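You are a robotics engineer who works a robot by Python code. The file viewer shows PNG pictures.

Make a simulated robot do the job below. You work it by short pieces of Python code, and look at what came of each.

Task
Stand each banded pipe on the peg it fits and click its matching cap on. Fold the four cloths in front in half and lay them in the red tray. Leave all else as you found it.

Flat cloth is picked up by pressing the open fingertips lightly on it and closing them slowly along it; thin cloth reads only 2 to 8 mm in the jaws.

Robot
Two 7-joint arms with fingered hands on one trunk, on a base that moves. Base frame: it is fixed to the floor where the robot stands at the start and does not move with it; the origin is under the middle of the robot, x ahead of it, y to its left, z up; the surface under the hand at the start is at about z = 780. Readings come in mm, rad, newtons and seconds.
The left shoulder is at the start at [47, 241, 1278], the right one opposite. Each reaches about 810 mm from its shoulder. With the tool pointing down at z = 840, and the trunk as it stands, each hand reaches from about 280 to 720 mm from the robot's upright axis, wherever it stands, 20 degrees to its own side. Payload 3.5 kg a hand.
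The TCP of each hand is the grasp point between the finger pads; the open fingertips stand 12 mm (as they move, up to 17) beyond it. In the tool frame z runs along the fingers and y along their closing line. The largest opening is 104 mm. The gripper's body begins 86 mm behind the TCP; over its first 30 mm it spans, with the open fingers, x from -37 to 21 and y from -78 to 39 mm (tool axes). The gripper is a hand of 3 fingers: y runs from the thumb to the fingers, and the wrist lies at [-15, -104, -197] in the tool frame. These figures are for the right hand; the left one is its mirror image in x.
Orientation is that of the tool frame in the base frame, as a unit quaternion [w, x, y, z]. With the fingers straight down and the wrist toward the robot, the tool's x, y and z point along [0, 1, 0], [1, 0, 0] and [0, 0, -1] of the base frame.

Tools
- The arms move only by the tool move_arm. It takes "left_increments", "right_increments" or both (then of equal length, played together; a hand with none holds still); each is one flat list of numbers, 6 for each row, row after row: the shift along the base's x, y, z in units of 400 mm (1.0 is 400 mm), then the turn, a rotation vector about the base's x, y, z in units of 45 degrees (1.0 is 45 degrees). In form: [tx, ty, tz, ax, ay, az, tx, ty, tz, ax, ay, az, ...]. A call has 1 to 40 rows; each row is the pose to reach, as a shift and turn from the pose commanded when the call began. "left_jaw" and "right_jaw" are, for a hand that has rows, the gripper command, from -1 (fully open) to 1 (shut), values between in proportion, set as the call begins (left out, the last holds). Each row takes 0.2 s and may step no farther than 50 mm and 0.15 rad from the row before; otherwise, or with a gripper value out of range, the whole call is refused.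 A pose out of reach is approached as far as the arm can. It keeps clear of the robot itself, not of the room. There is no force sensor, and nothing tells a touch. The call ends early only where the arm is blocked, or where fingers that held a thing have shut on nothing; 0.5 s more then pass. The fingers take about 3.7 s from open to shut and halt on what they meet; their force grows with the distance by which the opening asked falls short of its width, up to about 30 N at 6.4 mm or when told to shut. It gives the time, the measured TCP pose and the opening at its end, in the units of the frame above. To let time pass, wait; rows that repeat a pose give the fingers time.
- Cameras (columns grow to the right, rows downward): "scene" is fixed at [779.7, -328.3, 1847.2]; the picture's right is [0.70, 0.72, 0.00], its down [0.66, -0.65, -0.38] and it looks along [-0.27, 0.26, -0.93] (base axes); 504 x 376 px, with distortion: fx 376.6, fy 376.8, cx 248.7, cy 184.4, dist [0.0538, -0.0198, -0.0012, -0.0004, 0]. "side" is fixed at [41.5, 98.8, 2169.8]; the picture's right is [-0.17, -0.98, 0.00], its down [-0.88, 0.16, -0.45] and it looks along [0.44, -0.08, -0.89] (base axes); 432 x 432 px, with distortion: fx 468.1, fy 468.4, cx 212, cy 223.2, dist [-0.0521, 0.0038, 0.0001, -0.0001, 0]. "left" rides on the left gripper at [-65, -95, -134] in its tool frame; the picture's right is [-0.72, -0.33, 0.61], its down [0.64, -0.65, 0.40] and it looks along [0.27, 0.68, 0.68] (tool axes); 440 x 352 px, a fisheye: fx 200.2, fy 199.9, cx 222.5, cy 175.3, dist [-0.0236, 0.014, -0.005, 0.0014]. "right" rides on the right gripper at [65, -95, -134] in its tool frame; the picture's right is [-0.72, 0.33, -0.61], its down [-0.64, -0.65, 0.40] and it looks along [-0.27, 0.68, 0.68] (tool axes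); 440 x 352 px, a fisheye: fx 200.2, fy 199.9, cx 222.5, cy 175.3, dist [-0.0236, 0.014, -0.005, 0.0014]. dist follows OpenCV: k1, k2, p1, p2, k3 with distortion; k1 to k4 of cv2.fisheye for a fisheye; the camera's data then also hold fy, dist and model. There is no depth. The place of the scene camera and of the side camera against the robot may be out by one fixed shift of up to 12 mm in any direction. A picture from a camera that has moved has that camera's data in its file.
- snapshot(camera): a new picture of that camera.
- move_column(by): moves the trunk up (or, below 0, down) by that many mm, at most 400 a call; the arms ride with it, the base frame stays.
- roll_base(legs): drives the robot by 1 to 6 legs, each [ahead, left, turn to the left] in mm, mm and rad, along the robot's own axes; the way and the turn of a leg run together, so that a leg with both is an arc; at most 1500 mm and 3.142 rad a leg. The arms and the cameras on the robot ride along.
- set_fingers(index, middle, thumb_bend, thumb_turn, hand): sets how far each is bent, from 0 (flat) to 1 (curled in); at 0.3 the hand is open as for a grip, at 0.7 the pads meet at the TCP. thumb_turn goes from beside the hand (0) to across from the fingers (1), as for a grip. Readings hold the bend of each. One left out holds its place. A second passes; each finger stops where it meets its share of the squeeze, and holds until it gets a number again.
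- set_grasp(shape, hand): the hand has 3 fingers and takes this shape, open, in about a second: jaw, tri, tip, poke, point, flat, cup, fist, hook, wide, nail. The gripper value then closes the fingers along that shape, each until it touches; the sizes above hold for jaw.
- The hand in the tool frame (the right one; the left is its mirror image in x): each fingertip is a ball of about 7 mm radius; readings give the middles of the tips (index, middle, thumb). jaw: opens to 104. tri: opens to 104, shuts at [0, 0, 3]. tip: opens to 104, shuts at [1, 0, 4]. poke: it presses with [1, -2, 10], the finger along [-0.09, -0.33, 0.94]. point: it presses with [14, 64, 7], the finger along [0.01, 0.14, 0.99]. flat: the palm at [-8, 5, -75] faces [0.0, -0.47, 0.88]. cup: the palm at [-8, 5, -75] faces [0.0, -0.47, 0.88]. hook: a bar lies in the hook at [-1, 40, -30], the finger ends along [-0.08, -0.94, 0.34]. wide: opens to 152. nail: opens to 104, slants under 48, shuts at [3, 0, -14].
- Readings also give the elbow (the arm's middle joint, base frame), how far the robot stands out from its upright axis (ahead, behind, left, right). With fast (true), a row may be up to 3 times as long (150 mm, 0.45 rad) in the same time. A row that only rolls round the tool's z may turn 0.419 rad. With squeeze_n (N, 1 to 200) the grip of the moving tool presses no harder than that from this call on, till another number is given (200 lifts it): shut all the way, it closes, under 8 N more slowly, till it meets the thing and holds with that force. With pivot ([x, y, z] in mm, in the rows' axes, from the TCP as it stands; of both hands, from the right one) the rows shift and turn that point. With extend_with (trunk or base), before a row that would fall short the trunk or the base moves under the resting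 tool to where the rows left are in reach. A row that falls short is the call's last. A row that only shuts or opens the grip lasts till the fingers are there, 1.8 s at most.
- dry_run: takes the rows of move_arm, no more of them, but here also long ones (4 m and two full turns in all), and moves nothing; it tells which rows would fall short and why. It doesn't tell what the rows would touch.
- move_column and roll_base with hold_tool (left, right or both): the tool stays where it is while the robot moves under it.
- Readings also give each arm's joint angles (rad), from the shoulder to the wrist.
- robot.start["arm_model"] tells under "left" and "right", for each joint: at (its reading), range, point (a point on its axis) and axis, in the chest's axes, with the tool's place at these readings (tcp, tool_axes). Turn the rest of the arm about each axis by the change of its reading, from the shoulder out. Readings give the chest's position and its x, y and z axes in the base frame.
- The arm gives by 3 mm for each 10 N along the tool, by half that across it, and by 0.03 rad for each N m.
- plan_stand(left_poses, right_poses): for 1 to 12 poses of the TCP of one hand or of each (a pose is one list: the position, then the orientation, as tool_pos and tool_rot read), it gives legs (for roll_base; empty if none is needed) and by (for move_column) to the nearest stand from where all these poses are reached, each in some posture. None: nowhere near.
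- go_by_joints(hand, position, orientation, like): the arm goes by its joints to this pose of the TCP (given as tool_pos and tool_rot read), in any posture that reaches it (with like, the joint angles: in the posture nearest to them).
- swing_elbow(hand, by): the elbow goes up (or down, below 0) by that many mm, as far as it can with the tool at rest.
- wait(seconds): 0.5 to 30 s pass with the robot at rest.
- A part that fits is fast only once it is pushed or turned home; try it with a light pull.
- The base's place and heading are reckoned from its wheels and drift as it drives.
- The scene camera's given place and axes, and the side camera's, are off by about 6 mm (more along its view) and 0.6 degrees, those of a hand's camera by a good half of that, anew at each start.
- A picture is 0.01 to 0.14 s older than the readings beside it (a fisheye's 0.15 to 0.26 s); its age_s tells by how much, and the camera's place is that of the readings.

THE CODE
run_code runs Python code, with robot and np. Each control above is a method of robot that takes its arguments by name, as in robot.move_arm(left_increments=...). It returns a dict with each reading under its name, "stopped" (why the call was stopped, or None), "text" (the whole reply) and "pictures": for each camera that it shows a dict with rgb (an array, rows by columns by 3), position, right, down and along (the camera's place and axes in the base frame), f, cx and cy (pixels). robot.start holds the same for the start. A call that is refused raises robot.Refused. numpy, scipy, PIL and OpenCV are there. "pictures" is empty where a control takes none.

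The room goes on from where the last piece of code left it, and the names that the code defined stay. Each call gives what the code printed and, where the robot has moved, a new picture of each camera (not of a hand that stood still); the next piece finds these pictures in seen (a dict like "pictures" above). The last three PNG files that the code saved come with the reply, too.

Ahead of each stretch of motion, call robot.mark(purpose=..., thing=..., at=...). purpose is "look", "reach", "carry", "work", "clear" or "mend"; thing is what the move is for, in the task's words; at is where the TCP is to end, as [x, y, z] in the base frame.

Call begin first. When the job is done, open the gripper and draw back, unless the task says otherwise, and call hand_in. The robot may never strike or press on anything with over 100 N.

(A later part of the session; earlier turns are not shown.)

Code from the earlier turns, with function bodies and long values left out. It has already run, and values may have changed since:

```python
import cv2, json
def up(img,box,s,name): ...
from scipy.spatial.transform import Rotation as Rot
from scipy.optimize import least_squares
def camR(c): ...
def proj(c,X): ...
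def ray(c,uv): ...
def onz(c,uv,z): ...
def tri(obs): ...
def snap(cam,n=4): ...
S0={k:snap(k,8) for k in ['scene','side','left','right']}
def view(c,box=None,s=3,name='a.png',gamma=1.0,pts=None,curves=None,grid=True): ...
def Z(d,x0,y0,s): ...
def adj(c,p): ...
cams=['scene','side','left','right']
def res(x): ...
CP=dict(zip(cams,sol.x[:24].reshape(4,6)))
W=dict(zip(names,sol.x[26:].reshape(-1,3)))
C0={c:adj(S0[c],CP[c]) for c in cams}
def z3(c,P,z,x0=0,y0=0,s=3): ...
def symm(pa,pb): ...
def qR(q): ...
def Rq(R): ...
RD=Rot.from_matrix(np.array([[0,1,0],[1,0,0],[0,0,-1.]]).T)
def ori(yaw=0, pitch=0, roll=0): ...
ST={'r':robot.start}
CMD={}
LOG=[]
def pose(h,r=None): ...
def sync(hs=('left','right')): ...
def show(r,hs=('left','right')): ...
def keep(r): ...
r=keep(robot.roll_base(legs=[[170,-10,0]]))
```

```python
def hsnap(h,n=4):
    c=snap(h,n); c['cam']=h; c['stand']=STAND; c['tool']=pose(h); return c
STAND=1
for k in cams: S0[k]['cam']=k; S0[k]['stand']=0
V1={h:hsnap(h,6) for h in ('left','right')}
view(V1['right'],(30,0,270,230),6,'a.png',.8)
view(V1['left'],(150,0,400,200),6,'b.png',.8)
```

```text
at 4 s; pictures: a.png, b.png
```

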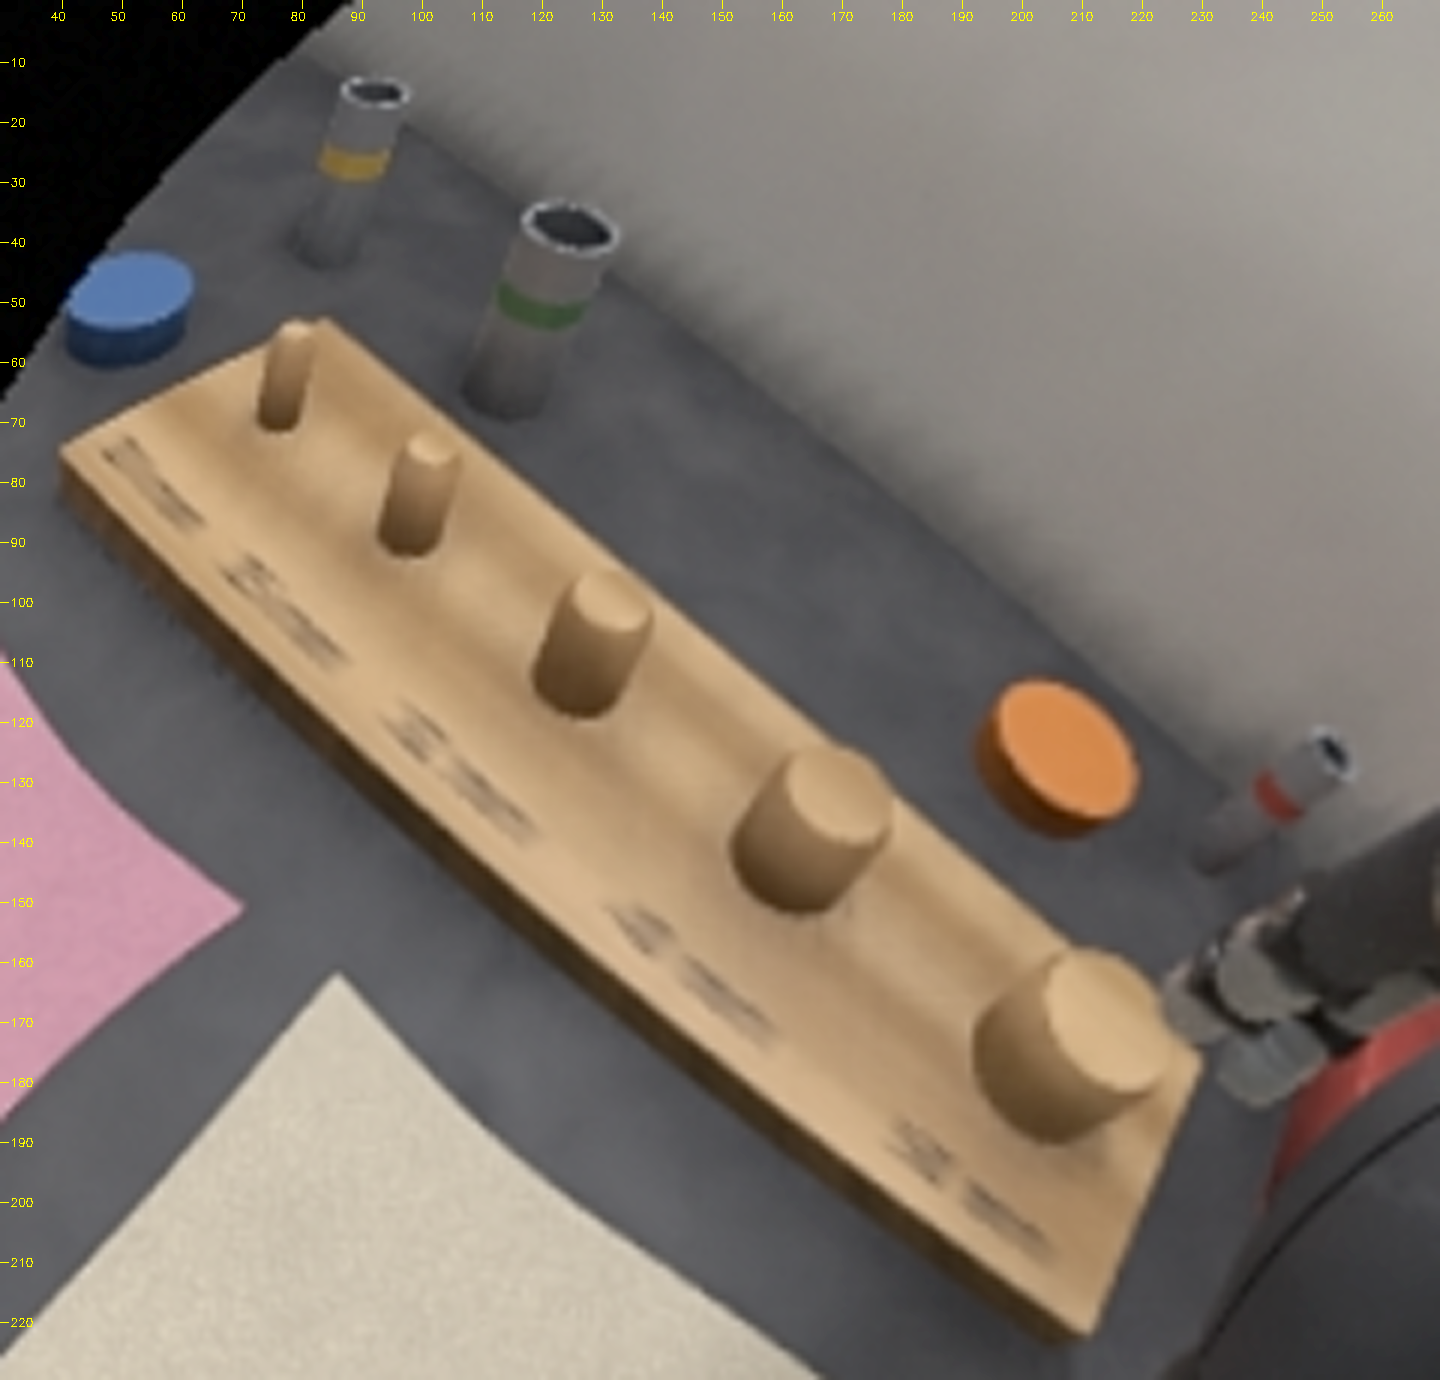

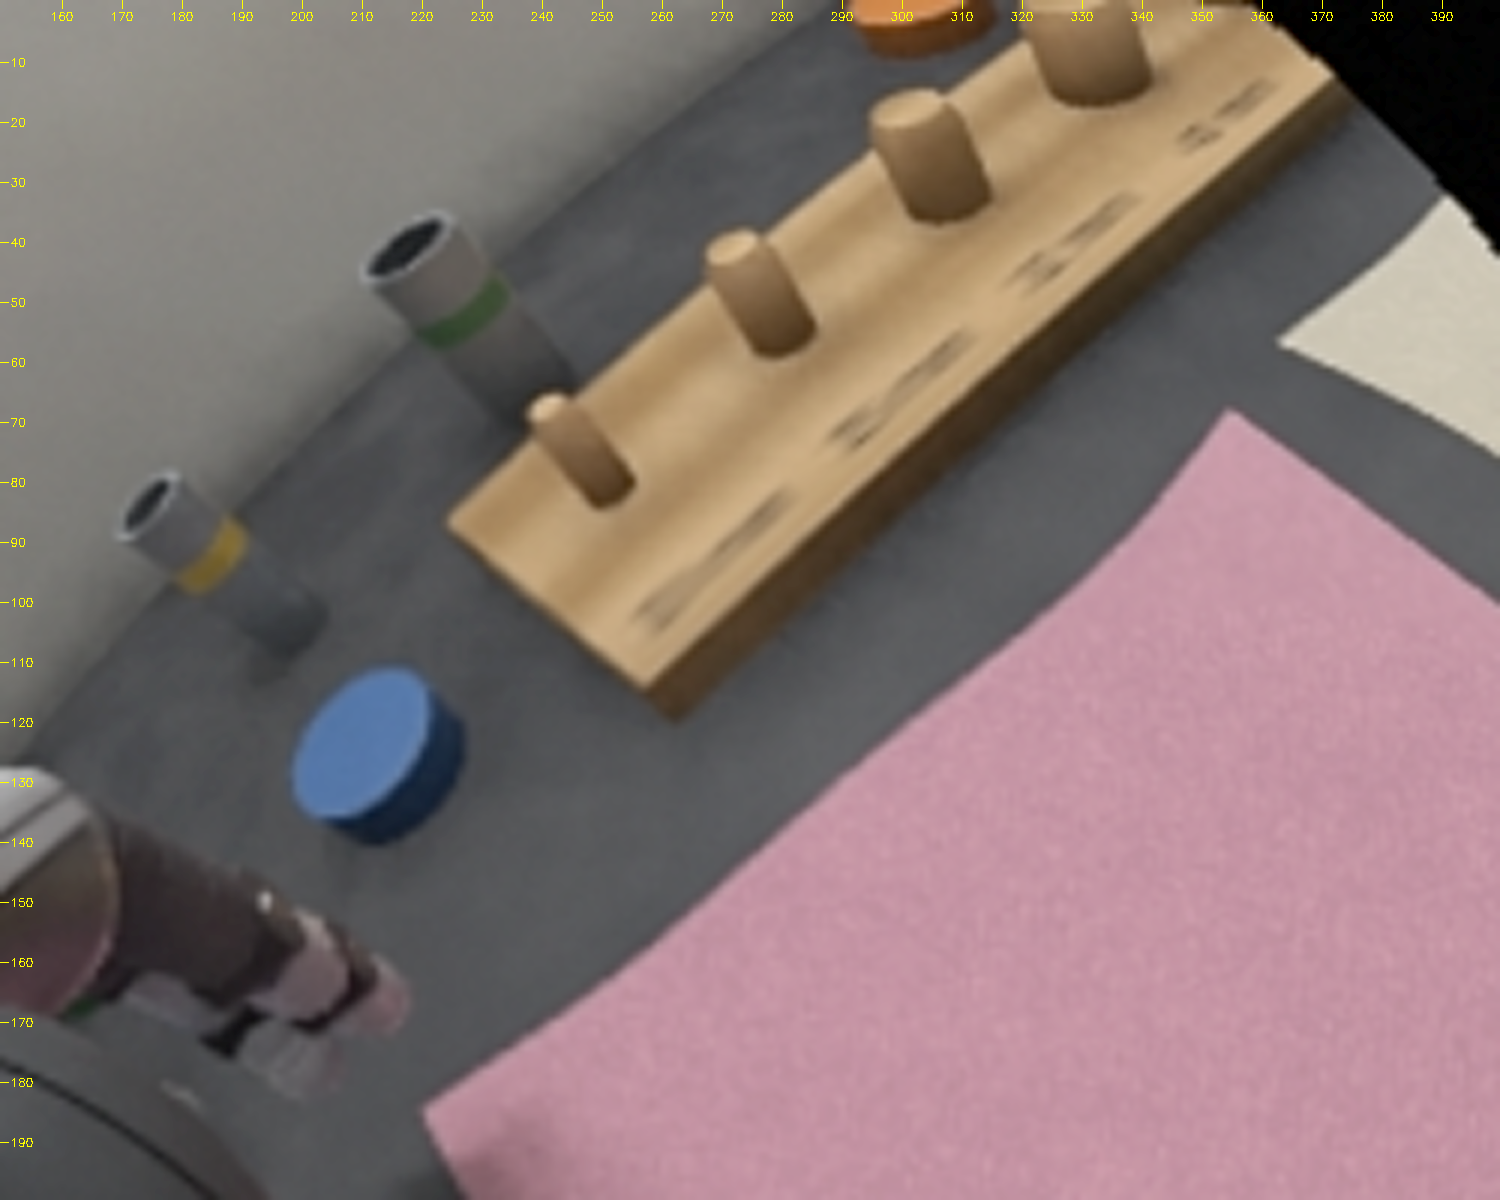

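```python
from scipy.ndimage import map_coordinates, gaussian_filter
import time
M={}; PRI={}
def par(k,v,s,mu=None): M[k]=np.array(v,float).ravel(); PRI[k]=(M[k].copy() if mu is None else np.zeros_like(M[k])+mu, np.ones_like(M[k])*s)
for i,c in enumerate(cams):
    par('m_'+c,CP[c],np.r_[[.008 if i<2 else .005]*3,[8 if i<2 else 2.5]*3],0); par('e_'+c,[0],.3)
par('d1',[0,0,0],[8,8,.01])
par('zt',[781.5],2,780); par('hb',[18],3); par('hp',[32],3); par('hc',[16.5],3); par('hP',[70],2); par('cl',[1.5],1)
par('board',[720.2,-22.6,.0385,104.5,379],[10,10,.1,10,10])
COL='rygbo'; RP=dict(zip(COL,[10,12.5,16,20,25]))
for i,k in enumerate(COL):
    par('G'+k,[*W['G%d'%(i+1)][:2],RP[k]-3.5],10); par('P'+k,W['P'+k][:2],10); par('C'+k,[*W['C'+k][:2],RP[k]+3],10)
par('wall',[2.5],1); par('band',[40,50],5)
NN=9
for k in 'bpcy':
    par('K'+k,[W[k+n][:2] for n in ('NL','FL','FR','NR')],10); par('O'+k,np.zeros(4*NN),6)
def drift(M,s):
    if s==0: return np.eye(3),np.zeros(3)
    d=M['d%d'%s]; R=Rot.from_euler('z',d[2]).as_matrix(); o=np.array([700,0,0.])
    return R,o-R@o+[d[0],d[1],0]
def wcam(v,M=M):
    c=adj(v,M['m_'+v['cam']]+(M['v%d'%v['id']] if 'v%d'%v.get('id',-1) in M else 0))
    if v['cam'] in('left','right'):
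        R,t=drift(M,v['stand']); c['position']=R@c['position']+t
        for a in('right','down','along'): c[a]=R@c[a]
    return c
def w2t(X,s=None): R,t=drift(M,STAND if s is None else s); return (np.asarray(X)-t)@R
def t2w(X,s=None): R,t=drift(M,STAND if s is None else s); return np.asarray(X)@R.T+t
def circ(x,y,z,r,a): return np.c_[x+r*np.cos(a),y+r*np.sin(a),np.full(len(a),z)]
def cyl(name,x,y,z0,z1,r,cp,top=True,n=28,rtop=None,side=True,bot=True):
    a0=np.arctan2(cp[1]-y,cp[0]-x); d=np.hypot(cp[0]-x,cp[1]-y); h=np.arccos(min(r/d,.999)); o={}
    if top: o[name+'.top']=circ(x,y,z1,rtop or r,a0+np.linspace(0,2*np.pi,n,endpoint=False))
    if bot: o[name+'.bot']=circ(x,y,z0,r,a0+np.linspace(-h,h,n//2)*.85)
    if side:
        for s in(1,-1):
            zz=z0+(z1-z0)*np.linspace(.15,.85,max(3,int((z1-z0)/4))); o[name+'.s%d'%s]=np.c_[np.full(len(zz),x+r*np.cos(a0+s*h)),np.full(len(zz),y+r*np.sin(a0+s*h)),zz]
    return o
def pipe_curves(name,x,y,z0,r,cp,M=M):
    o=cyl(name,x,y,z0,z0+M['hP'][0],r,cp,top=False)
    a0=np.arctan2(cp[1]-y,cp[0]-x)
    o[name+'.rim']=circ(x,y,z0+M['hP'][0],r-M['wall'][0]/2,a0+np.linspace(0,2*np.pi,28,endpoint=False))
    for j in(0,1): o[name+'.band%d'%j]=circ(x,y,z0+M['band'][j],r+.2,a0+np.linspace(-1.1,1.1,10))
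    return o
TT=np.linspace(.04,.96,24)
def curves(M,cp,objs):
    o={}; zt=M['zt'][0]; zb=zt+M['hb'][0]
    for ob_ in objs:
        k=ob_[1:]
        if ob_[0]=='K':
            K=M[ob_].reshape(4,2);O=M['O'+k].reshape(4,NN)
            for e in range(4):
                a,b=K[e],K[(e+1)%4];t=(b-a)/np.linalg.norm(b-a);nn=np.array([-t[1],t[0]])
                off=np.interp(TT,np.linspace(0,1,NN+2),np.r_[0,O[e],0])
                o[ob_+'.%d'%e]=np.c_[a+TT[:,None]*(b-a)+off[:,None]*nn,np.full(len(TT),zt+M['cl'][0])]
        elif ob_=='board':
            x,y,th,w,l=M['board'];u=np.array([np.cos(th),np.sin(th)]);v=np.array([-u[1],u[0]]);c=np.array([x,y])
            K=[c-u*w/2+v*l/2,c+u*w/2+v*l/2,c+u*w/2-v*l/2,c-u*w/2-v*l/2]
            for e in range(4):
                t=np.linspace(.04,.96,40 if e%2 else 16);a,b=K[e],K[(e+1)%4]
                o['board.%d'%e]=np.c_[a+t[:,None]*(b-a),np.full(len(t),zb)]
        elif ob_[0]=='G': x,y,r=M[ob_]; o.update(cyl(ob_,x,y,zb,zb+M['hp'][0]-2,r,cp,top=False))
        elif ob_[0]=='C': x,y,r=M[ob_]; o.update(cyl(ob_,x,y,zt,zt+M['hc'][0],r,cp))
        elif ob_[0]=='P': x,y=M[ob_]; o.update(pipe_curves(ob_,x,y,zt,RP[k],cp,M))
    return o
def solids(objs):
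    zt=M['zt'][0]; zb=zt+M['hb'][0]; S={}
    for o in objs:
        if o[0]=='G': S[o]=(*M[o][:2],zb,zb+M['hp'][0],M[o][2])
        if o[0]=='C': S[o]=(*M[o][:2],zt,zt+M['hc'][0],M[o][2])
        if o[0]=='P': S[o]=(*M[o][:2],zt,zt+M['hP'][0],RP[o[1]])
    return S
def hidden(X,cp,S,own,mg=2.5):
    hid=np.zeros(len(X),bool); D=cp-X; D/=np.linalg.norm(D,axis=1)[:,None]
    ts=np.arange(1.5,260,2.); Pp=X[:,None]+ts[None,:,None]*D[:,None]
    for k,(x,y,z0,z1,r) in S.items():
        if k==own: continue
        hid|=((np.hypot(Pp[...,0]-x,Pp[...,1]-y)<r+mg)&(Pp[...,2]>z0)&(Pp[...,2]<z1+mg)).any(1)
    if own[0] not in 'bG':
        x,y,th,w,l=M['board'];a=(Pp[...,0]-x)*np.cos(th)+(Pp[...,1]-y)*np.sin(th);b=-(Pp[...,0]-x)*np.sin(th)+(Pp[...,1]-y)*np.cos(th)
        hid|=((abs(a)<w/2+mg)&(abs(b)<l/2+mg)&(Pp[...,2]<M['zt'][0]+M['hb'][0]-.5)&(X[:,2:3]<M['zt'][0]+10)).any(1)
    return hid
def mkmask(v):
    h,w=v['rgb'].shape[:2]; m=np.ones((h,w),np.uint8)
    if v['cam'] in('left','right'):
        m[:]=0; cv2.circle(m,(222,175),214,1,-1)
        poly=np.array([(0,150),(60,152),(150,122),(175,130),(228,152),(226,190),(272,262),(268,290),(240,290),(170,255),(130,226),(92,290),(70,352),(0,352)],float)
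        if v['cam']=='right': poly[:,0]=445-poly[:,0]
        cv2.fillPoly(m,[poly.astype(np.int32)],0)
    for p in v.get('excl',[]): cv2.fillPoly(m,[np.array(p,np.int32)],0)
    m[:3]=0;m[-3:]=0;m[:,:3]=0;m[:,-3:]=0
    return m
def edgesearch(v,uv,n,w,ridge=False):
    if 'sm' not in v: v['sm']=[gaussian_filter(v['f32'][...,i],.4) for i in range(3)]
    s=np.arange(-w-1,w+1.01,.1); t=np.c_[-n[:,1],n[:,0]]; I=0
    for a in(-.7,0,.7):
        Pp=uv[:,None]+s[None,:,None]*n[:,None]+a*t[:,None]
        I=I+np.stack([map_coordinates(ch,[Pp[...,1],Pp[...,0]],order=1,mode='nearest') for ch in v['sm']],-1)/3
    from scipy.ndimage import gaussian_filter1d as g1
    if ridge: G=-g1(I.mean(-1),6,axis=1,order=2)*100*1.73; sg=np.zeros_like(G)
    else: Dv=g1(I,5,axis=1,order=1)*10; G=np.linalg.norm(Dv,axis=-1); sg=np.sign(Dv.sum(-1))
    Gw=G*np.exp(-.5*(s/(1.2*w))**2); pk=np.zeros_like(G,bool); pk[:,1:-1]=(G[:,1:-1]>=G[:,:-2])&(G[:,1:-1]>G[:,2:]); pk[:,abs(s)>w]=False
    j=np.where(pk,Gw,-1).argmax(1); i=np.arange(len(j)); g=np.where(pk[i,j],G[i,j],0)
    return uv+s[j][:,None]*n,g,sg[i,j]
def normals(uv,closed):
    t=(np.roll(uv,-1,0)-np.roll(uv,1,0)) if closed else np.gradient(uv,axis=0)
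    t/=np.maximum(np.linalg.norm(t,axis=1),1e-9)[:,None]; return np.c_[-t[:,1],t[:,0]]
def measure(v,w,cv=None,S=None,c=None,usemask=True):
    c=c or wcam(v); cv=cv or curves(M,c['position'],v['objs']); S=S if S is not None else {**solids(v['objs']),**v.get('extra',{})}
    m=mkmask(v); out={}
    for k,X in cv.items():
        uv=proj(c,X); n=normals(uv,k.endswith(('top','rim')))
        ok=(uv[:,0]>0)&(uv[:,0]<m.shape[1]-1)&(uv[:,1]>0)&(uv[:,1]<m.shape[0]-1)
        if usemask: ok[ok]=m[uv[ok,1].round().astype(int),uv[ok,0].round().astype(int)]>0
        if not ok.any(): continue
        ok&=~hidden(X,c['position'],S,k.split('.')[0])
        if v['cam'] in('scene','side') and k[0] in'PGC' and not k.endswith(('top','rim')): continue
        mm,g,sg=edgesearch(v,uv,n,w,k.endswith('rim')); ok&=g>7
        if ok.any(): out[k]=(np.where(ok)[0],mm[ok],n[ok],np.clip(g[ok]/30,.3,1)*(.6 if k[0]=='K' else 1),sg[ok])
    return out
def vres(v,M):
    c=wcam(v,M); cv=curves(M,c['position'],v['objs']); E=v['E']
    X=np.concatenate([cv[k][E[k][0]] for k in E]); m,n,wt,sg=v['Ec']
    return (((proj(c,X)-m)*n).sum(1)-M['e_'+v['cam']][0]*sg)*wt/.3
VIEWS=[]
def addview(v,objs,**kw):
    v['id']=len(VIEWS); v['objs']=list(objs); v.update(kw); VIEWS.append(v)
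    if v['cam'] in('left','right'): par('v%d'%v['id'],np.zeros(6),np.r_[[.0015]*3,[.5]*3])
def remeasure(v,w):
    v['E']=measure(v,w); v['Ec']=[np.concatenate([e[i] for e in v['E'].values()]) for i in(1,2,3,4)]
def bundle(ws=(3,2,1.5),keys=None,views=None,rem=None):
    views=views or VIEWS; keys=keys or list(M)
    idx={};n=0
    for k in keys: idx[k]=n;n+=len(M[k])
    for w in ws:
        for v in (rem or views): remeasure(v,w)
        Js=[];r0s=[]
        for v in views:
            r0=vres(v,M);J=np.zeros((len(r0),n));seen_={k.split('.')[0] for k in v['E']}
            for k in keys:
                if k[0]=='v' and k!='v%d'%v['id']: continue
                if k[:2] in('m_','e_') and k[2:]!=v['cam']: continue
                if k[0] in 'KGPC' and k not in seen_: continue
                if k[0]=='O' and 'K'+k[1] not in seen_: continue
                for j in range(len(M[k])):
                    h=min(PRI[k][1][j]*1e-2,.02);o=M[k][j];M[k][j]=o+h;J[:,idx[k]+j]=(vres(v,M)-r0)/h;M[k][j]=o
            Js.append(J);r0s.append(r0)
        J=np.vstack(Js);r0=np.concatenate(r0s)
        x=np.concatenate([M[k] for k in keys]);mu=np.concatenate([PRI[k][0] for k in keys]);sg=np.concatenate([PRI[k][1] for k in keys])
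        dx=np.zeros(n)
        for it in range(12):
            e=r0+J@dx;sc=max(1.0,w*2*.7**it);wt=.25/(1+(e/sc)**2)
            H=J.T@(J*wt[:,None])+np.diag(1/sg**2);dx=-np.linalg.solve(H,J.T@(wt*r0)+(x-mu)/sg**2)
        for k in keys: M[k][:]=M[k]+dx[idx[k]:idx[k]+len(M[k])]
    sd=np.sqrt(np.diag(np.linalg.inv(H))); 
    print('median res px',[round(float(np.median(abs(vres(v,M))))*.3,2) for v in views])
    return {k:sd[idx[k]:idx[k]+len(M[k])] for k in keys}
ALL=['board']+['K'+k for k in 'bpcy']+[a+k for a in 'GPC' for k in COL]
addview(S0['scene'],ALL,excl=[[(195,160),(215,155),(225,200),(205,205),(185,175)],[(298,50),(322,50),(324,85),(300,88)]])
addview(S0['side'],ALL,excl=[[(102,290),(132,290),(160,345),(155,356),(125,432),(80,432)],[(262,235),(285,233),(330,265),(432,280),(432,330),(395,320),(290,298),(262,298)]])
addview(S0['left'],ALL);addview(S0['right'],ALL);addview(V1['left'],ALL);addview(V1['right'],ALL)
def overlay(v,box=None,s=4,name='a.png',cv=None,c=None,pts=True,gamma=.8):
    c=c or wcam(v); cv=cv or curves(M,c['position'],v['objs'])
    cs=[proj(c,np.r_[X,X[:1]] if k.endswith(('top','rim')) else X) for k,X in cv.items()]
    return view(v,box,s,name,gamma,curves=cs)
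t0=time.time()
bundle((4,3),keys=['O'+k for k in 'bpcy'],views=VIEWS[:4])
bundle((5,4,3),keys=['d1'],views=VIEWS[4:])
SD=bundle((2.5,2,1.5,1.2));print(time.time()-t0)
def rep():
    for k in M:
        if k[0] not in 'OKv': print(k,M[k]*(np.r_[[57.3]*3,1,1,1] if k[:2]=='m_' else [1,1,1000] if k[0]=='d' else 1),'+-',SD[k]*(np.r_[[57.3]*3,1,1,1] if k[:2]=='m_' else 1) if k in SD else '')
rep()
overlay(V1['right'],(30,0,270,230),6,'a.png');overlay(V1['left'],(150,0,400,200),6,'b.png');overlay(S0['scene'],(240,90,470,345),5,'c.png')
```

```text
median res px [0.1, 0.1, 0.12, 0.14]
median res px [0.3, 0.2]
median res px [0.05, 0.06, 0.07, 0.09, 0.07, 0.07]
27.55406403541565
m_scene [ 0.02 -0.08 -0.22  6.13 -4.93  2.68] +- [0.12 0.13 0.14 2.79 2.56 2.8 ]
e_scene [0.05] +- [0.05]
m_side [ -0.05  -0.24   0.27   2.01  -3.82 -14.1 ] +- [0.16 0.15 0.13 4.09 4.32 3.32]
e_side [0.06] +- [0.05]
m_left [ 0.65 -0.06 -0.25  1.01  0.53  1.42] +- [0.12 0.11 0.12 1.44 1.41 1.36]
e_left [0.13] +- [0.04]
m_right [ 0.19  0.15 -0.03  1.76 -0.12  0.75] +- [0.12 0.1  0.12 1.41 1.38 1.37]
e_right [0.09] +- [0.04]
d1 [-2.12  0.22  1.29] +- [0.82 0.8  0.  ]
zt [779.81] +- [1.42]
hb [18.] +- [0.34]
hp [32.] +- [3.]
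hc [16.75] +- [0.33]
hP [70.33] +- [0.37]
cl [1.4] +- [0.5]
board [720.64 -23.5    0.04 104.12 379.21] +- [1.48 1.41 0.   0.39 0.98]
Gr [723.38 131.93   7.14] +- [1.51 1.42 0.19]
Pr [ 878.96 -184.16] +- [1.82 1.71]
Cr [818.19 463.19  12.3 ] +- [1.95 1.89 0.29]
Gy [725.61  66.82   9.67] +- [1.49 1.41 0.18]
Py [807.72 224.38] +- [1.65 1.57]
Cy [734.24 429.12  15.05] +- [1.81 1.75 0.32]
Gg [728.13  -3.2   13.16] +- [1.5  1.42 0.18]
Pg [812.85 115.9 ] +- [1.6  1.52]
Cg [758.2  341.64  18.33] +- [1.71 1.65 0.27]
Gb [731.08 -80.29  17.26] +- [1.54 1.45 0.19]
Pb [646.43 438.37] +- [1.71 1.68]
Cb [719.   224.83  22.27] +- [1.53 1.46 0.17]
Go [ 734.18 -168.54   22.32] +- [1.65 1.53 0.31]
Po [671.74 343.98] +- [1.6  1.55]
Co [ 849.73 -118.79   27.38] +- [1.73 1.62 0.2 ]
wall [2.19] +- [0.19]
band [40.35 50.62] +- [0.43 0.46]
at 4 s; pictures: a.png, b.png, c.png
```

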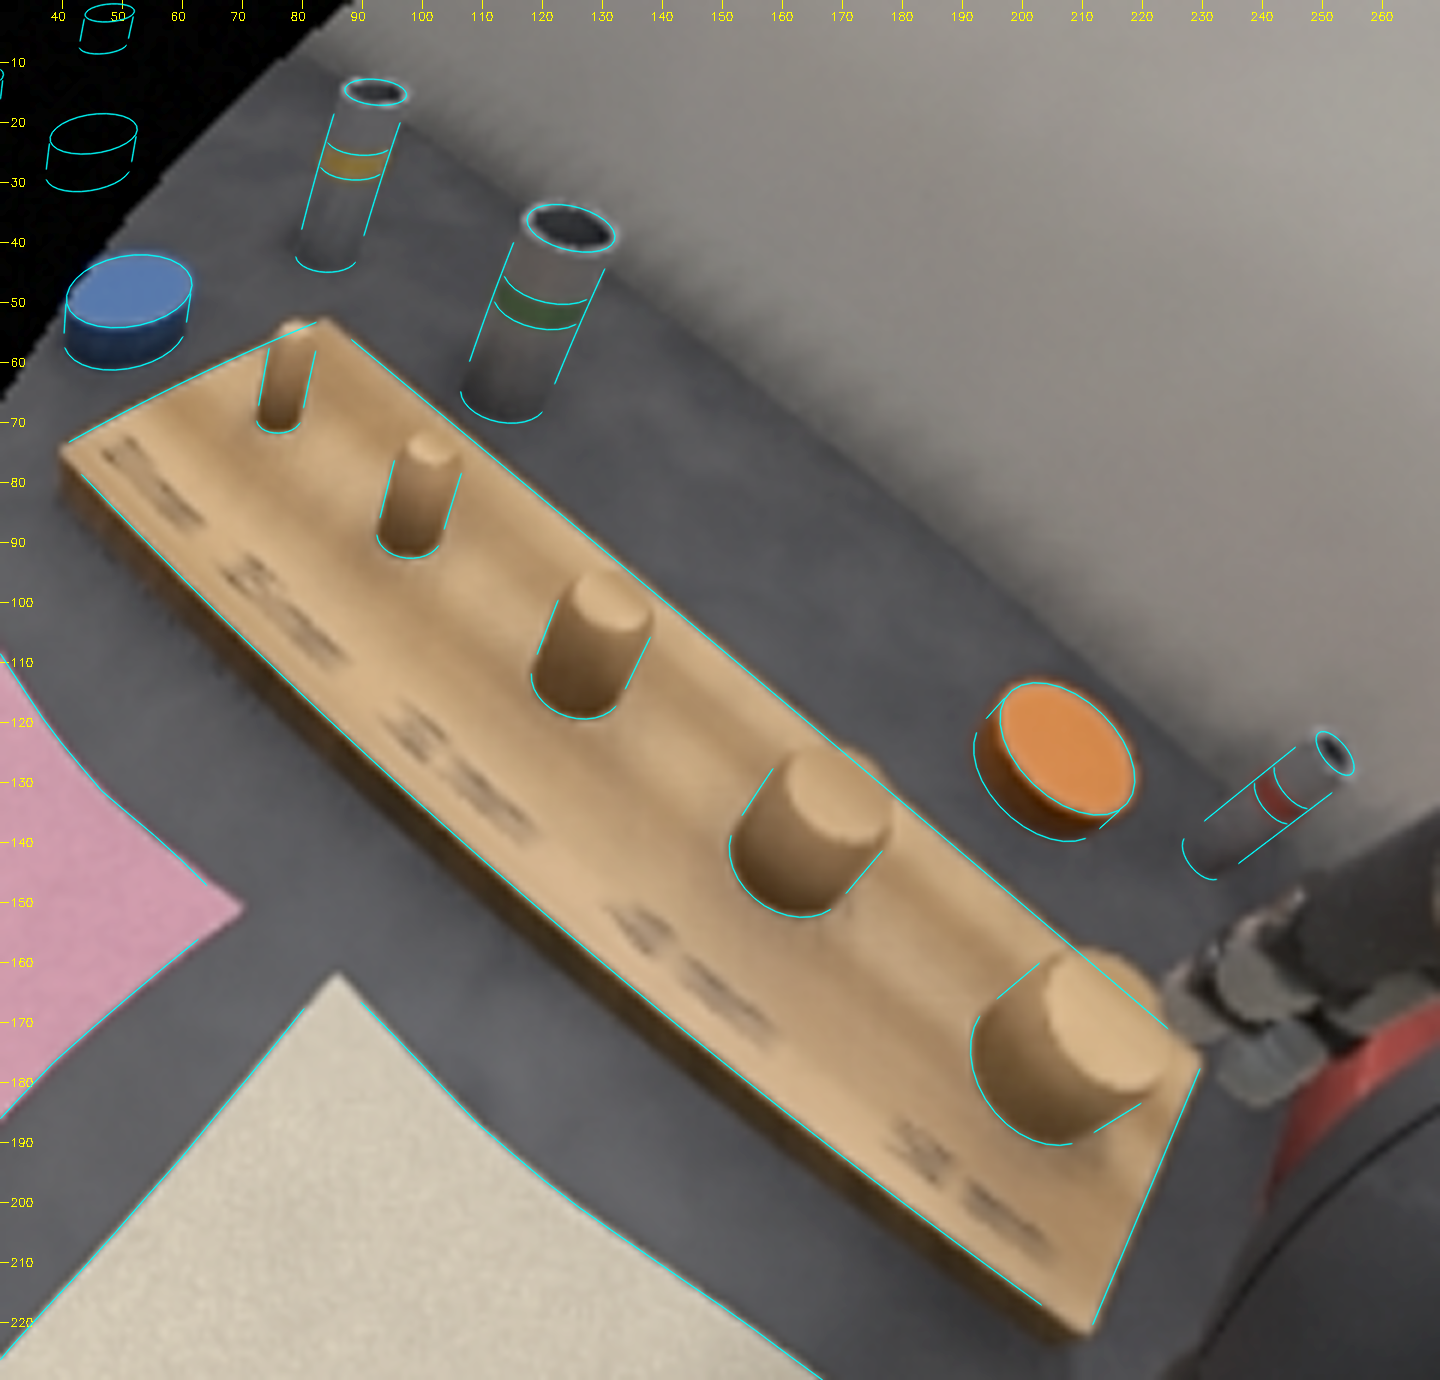

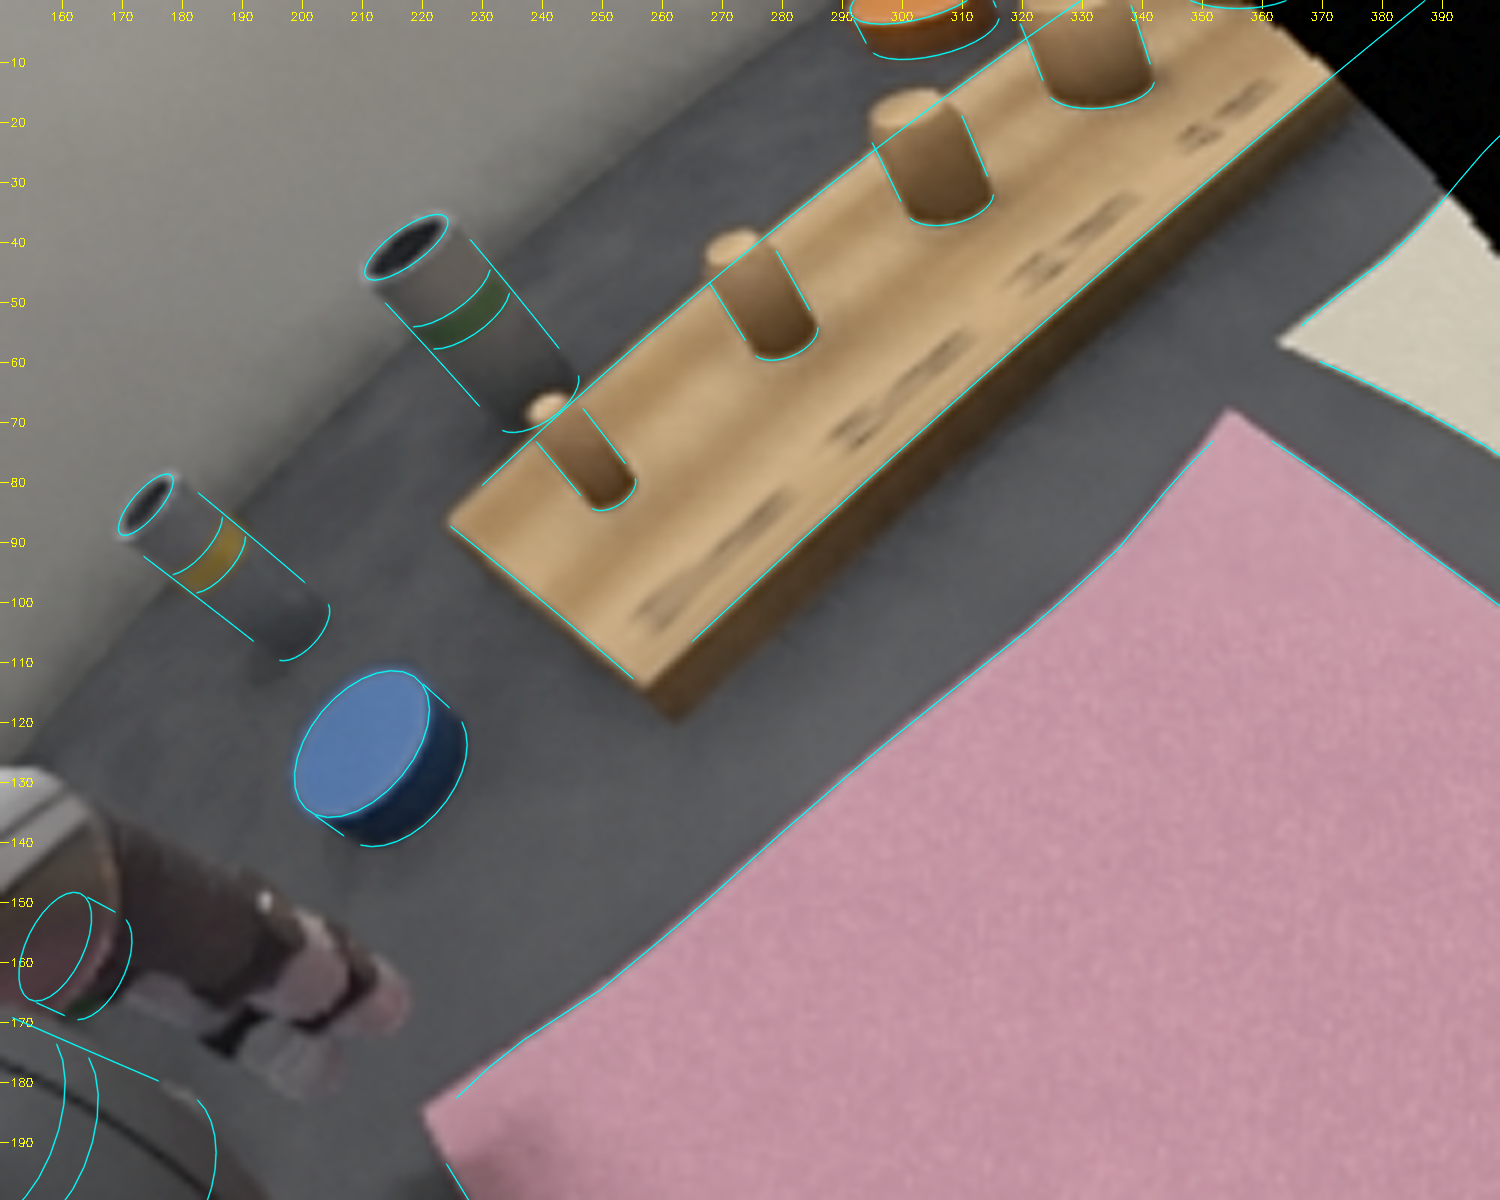

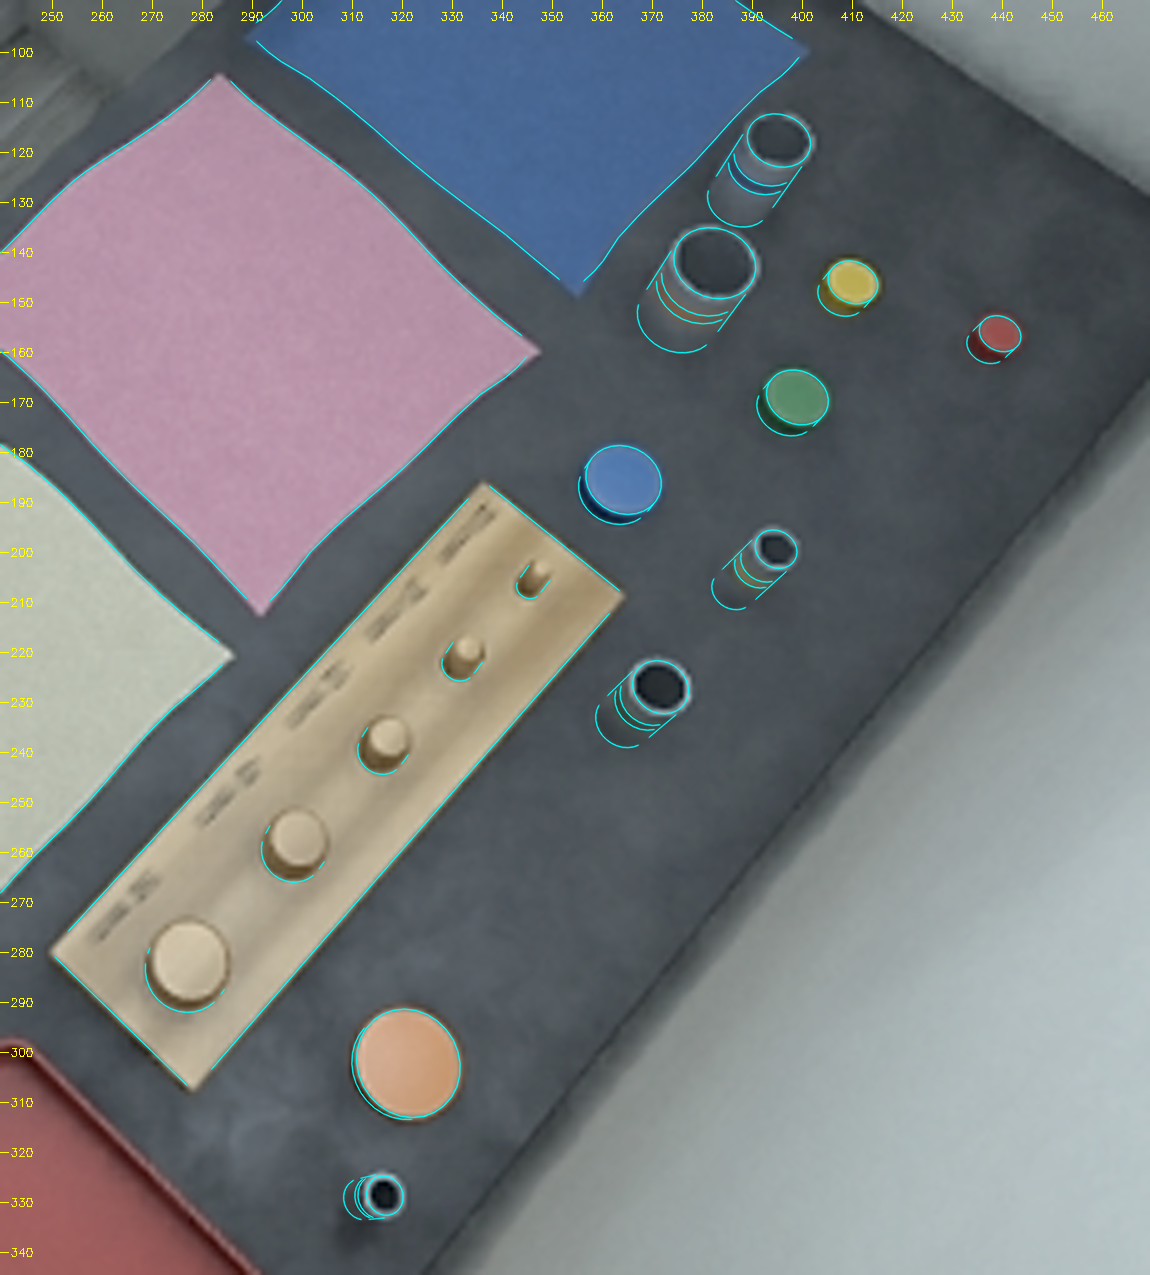

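```python
from scipy.spatial.transform import Slerp
def dense(start,wps,blend=40):
    Ps=[np.array(start[0],float)]+[np.array(w[0],float) for w in wps]; Rs=[start[1]]
    for w in wps: Rs.append(w[1] if len(w)>1 and w[1] is not None else Rs[-1])
    L=[max(np.linalg.norm(Ps[i+1]-Ps[i]),(Rs[i+1]*Rs[i].inv()).magnitude()*330,1e-3) for i in range(len(wps))]
    Sx=np.r_[0,np.cumsum(L)]; s=np.linspace(0,Sx[-1],max(50,int(Sx[-1]*2)))
    V=np.array([np.r_[p,(R*Rs[0].inv()).as_rotvec()] for p,R in zip(Ps,Rs)])
    Y=np.stack([np.interp(s,Sx,V[:,j]) for j in range(6)],1)
    for i in range(1,len(wps)):
        b=min(blend,L[i-1]/2,L[i]/2); m=abs(s-Sx[i])<b; t=((s[m]-Sx[i]+b)/(2*b))[:,None]
        A=V[i]+(V[i-1]-V[i])*b/L[i-1];B=V[i]+(V[i+1]-V[i])*b/L[i]
        Y[m]=(1-t)**2*A+2*t*(1-t)*V[i]+t*t*B
    Y[:,:3]-=Ps[0]; return s,Y
def prof(Ltot,vmax,v0,v1,acc=16):
    s=np.linspace(0,Ltot,400); v=np.minimum(vmax,np.minimum(np.sqrt(v0**2+2*acc*s),np.sqrt(v1**2+2*acc*.6*(Ltot-s))))
    t=np.r_[0,np.cumsum(np.diff(s)/((v[1:]+v[:-1])/2))]; return s,t
def rows_for(paths,vmax=44,v0=10,v1=5,blend=40,n=None):
    D={h:dense(CMD[h],w,blend) for h,w in paths.items()}; T={h:prof(D[h][0][-1],vmax,min(v0,vmax),min(v1,vmax)) for h in D}
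    N=n or max(1,int(np.ceil(max(T[h][1][-1] for h in T)))); out={}
    for h in D:
        ss=np.interp(np.arange(1,N+1)/N*T[h][1][-1],T[h][1],T[h][0]); out[h]=np.stack([np.interp(ss,D[h][0],D[h][1][:,j]) for j in range(6)],1)
    return out
SC=np.r_[[400.]*3,[np.pi/4]*3]
def jaw(w): return float(np.clip(1-2*w/104,-1,1))
def send(rows,w=None,dry=False,quiet=False,**kw):
    a={h+'_increments':(Y/SC).ravel().tolist() for h,Y in rows.items()}
    if dry:
        t=robot.dry_run(**a)['text']; return ' | '.join(l for l in t.split('\n') if 'fingertips' not in l)
    for h,x in (w or {}).items(): a[h+'_jaw']=jaw(x)
    r=keep(robot.move_arm(**a,**kw))
    for h,Y in rows.items(): CMD[h]=(CMD[h][0]+Y[-1,:3],Rot.from_rotvec(Y[-1,3:])*CMD[h][1])
    if r['stopped'] or 'short' in r['text']: print('!!',[l for l in r['text'].split('\n') if 'short' in l or 'stop' in l or 'block' in l],r['stopped'])
    if not quiet:
        show(r,tuple(rows))
        for h in rows: print('  err',h,pose(h)[0]-CMD[h][0],np.degrees((pose(h)[1]*CMD[h][1].inv()).as_rotvec()))
    return r
def go(left=None,right=None,w=None,dry=False,vmax=44,v0=10,v1=5,blend=40,n=None,quiet=False,**kw):
    paths={h:p for h,p in(('left',left),('right',right)) if p}
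    return send(rows_for(paths,vmax,v0,v1,blend,n),w,dry,quiet,**kw)
def grip(w,**kw): return send({h:np.zeros((1,6)) for h in w},w,**kw)
def reach(h,p,R):
    Y=np.r_[np.array(p)-CMD[h][0],(R*CMD[h][1].inv()).as_rotvec()][None]; return send({h:Y},dry=True)
GP={'right':np.array([-1.8,0,4]),'left':np.array([1.8,0,4])}
def tcp_for(h,xy,z,R): return w2t([xy[0],xy[1],z])-R.apply(GP[h])
Rr=ori(65,0,-18)
print('red pick',reach('right',tcp_for('right',M['Pr'],835,Rr),Rr),reach('right',tcp_for('right',M['Pr'],900,Rr),Rr))
print('red place',reach('right',tcp_for('right',M['Gr'],853,Rr),Rr),reach('right',tcp_for('right',M['Gr'],900,Rr),Rr))
for yw in(30,50): print('Co',yw,reach('right',tcp_for('right',M['Co'],790,ori(yw)),ori(yw)))
for k,yw in(('Po',0),('Pb',10),('Pg',-10),('Py',0)): print(k,reach('left',tcp_for('left',M[k],835,ori(yw)),ori(yw)))
for k,yw in(('Cr',15),('Cy',10),('Cg',0),('Cb',0)): print(k,reach('left',tcp_for('left',M[k],790,ori(yw)),ori(yw)))
for k in('Go','Gb','Gg'):
    for yw in(-15,-35,-55): print(k,yw,reach('left',tcp_for('left',M[k],853,ori(yw)),ori(yw))[:230])
# wall corner lines
for p in [(1065,440),(1150,265),(1270,10)]:
    c=wcam(VIEWS[1]);r_=ray(c,np.array(p)/3)[0];o=c['position'];t=(-639+.045*o[0]-o[1])/(r_[1]-.045*r_[0]);print(o+r_*t)
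```

```text
red pick every row is in reach every row is in reach
red place every row is in reach every row is in reach
Co 30 every row is in reach
Co 50 every row is in reach
Po every row is in reach
Pb every row is in reach
Pg every row is in reach
Py every row is in reach
Cr every row is in reach
Cy every row is in reach
Cg every row is in reach
Cb every row is in reach
Go -15 left hand would fall short: row 1 (row 1: the arm would meet the other arm; short by 7.0 mm and 0.0 rad; the last pose is in reach with the trunk moved by -50.0 mm; with extend_with the robot looks for a place from which the rows 
Go -35 every row is in reach
Go -55 every row is in reach
Gb -15 every row is in reach
Gb -35 every row is in reach
Gb -55 every row is in reach
Gg -15 every row is in reach
Gg -35 every row is in reach
Gg -55 every row is in reach
[ 939.8  -596.71  795.44]
[ 934.19 -596.96 1105.26]
[ 931.65 -597.08 1412.34]
at 4 s; pictures: scene, side
```

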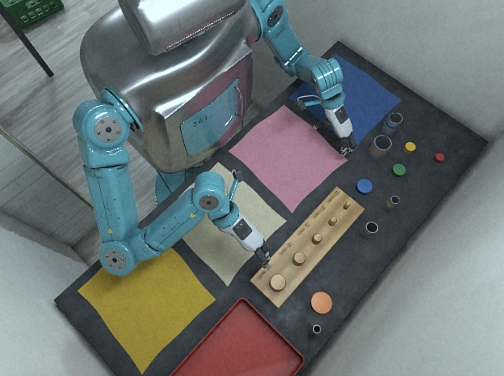

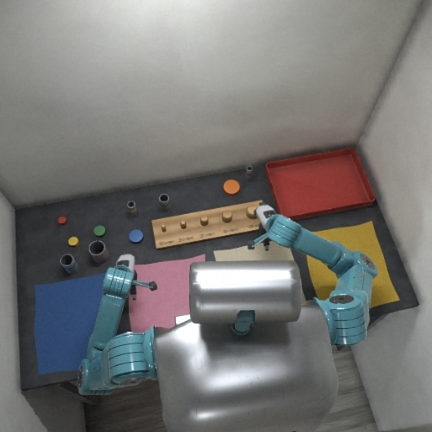

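```python
Ro=ori(-10)
pr=tcp_for('right',M['Pr'],872,Rr); po=tcp_for('left',M['Po'],874,Ro)
robot.mark(purpose='reach',thing='red-banded pipe',at=pr.tolist())
kw=dict(right=[((800,-176,915),ori(60,0,-16)),(pr+[0,0,22],Rr),(pr,Rr)],left=[((580,270,900),ori(-4)),(po+[0,0,26],Ro),(po,Ro)],n=13)
print(go(**kw,dry=True))
r=go(**kw,w={'right':42,'left':74})
V2={h:hsnap(h) for h in('left','right')}
for h in V2: addview(V2[h],ALL)
overlay(V2['right'],(60,60,340,330),5,'a.png');overlay(V2['left'],(100,60,380,330),5,'b.png')
```

```text
left hand would fall short: row 3 (row 3: joint 4 at its end (1 is at the shoulder); short by 19.0 mm and 0.035 rad; another posture of the arm reaches the last pose; with extend_with the robot looks for a place from which the rows are in reach)
!! ['left hand out of reach, approached as far as the arm can: row 3 (row 3: joint 4 at its end (1 is at the shoulder); short by 19.0 mm and 0.035 rad)'] None
left [566.4 252.3 861.2] ypr [-1.22 -4.13 -0.13] w 74.5 elb [293.0, 369.0, 879.0] q [ 0.2   0.48 -0.03  2.51  0.42 -1.86  0.4 ] tips [[-6.5, 44.5, 3.3], [10.8, 44.5, 3.9], [-0.5, -44.4, 3.1]]
right [ 668.6 -168.7  907.9] ypr [16.09  1.63 -4.08] w 42.8 elb [440.0, -408.0, 962.0] q [ 0.86  0.62 -0.69  2.22  0.56 -1.69  0.65] tips [[5.5, 26.9, 3.9], [-11.4, 27.4, 2.9], [0.5, -28.0, 2.3]]
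t 5.5 base [176.7, -7.6, 0.002] chest [239.7, -9.1, 1150.0] out [560.0, 240.0, 450.0, 470.0]
  err left [-107.59  -89.72  -16.8 ] [0.28 4.13 8.78]
  err right [-209.56   14.67   32.65] [ 11.99   8.05 -48.46]
at 6 s; pictures: scene, right, left, side, a.png, b.png
```

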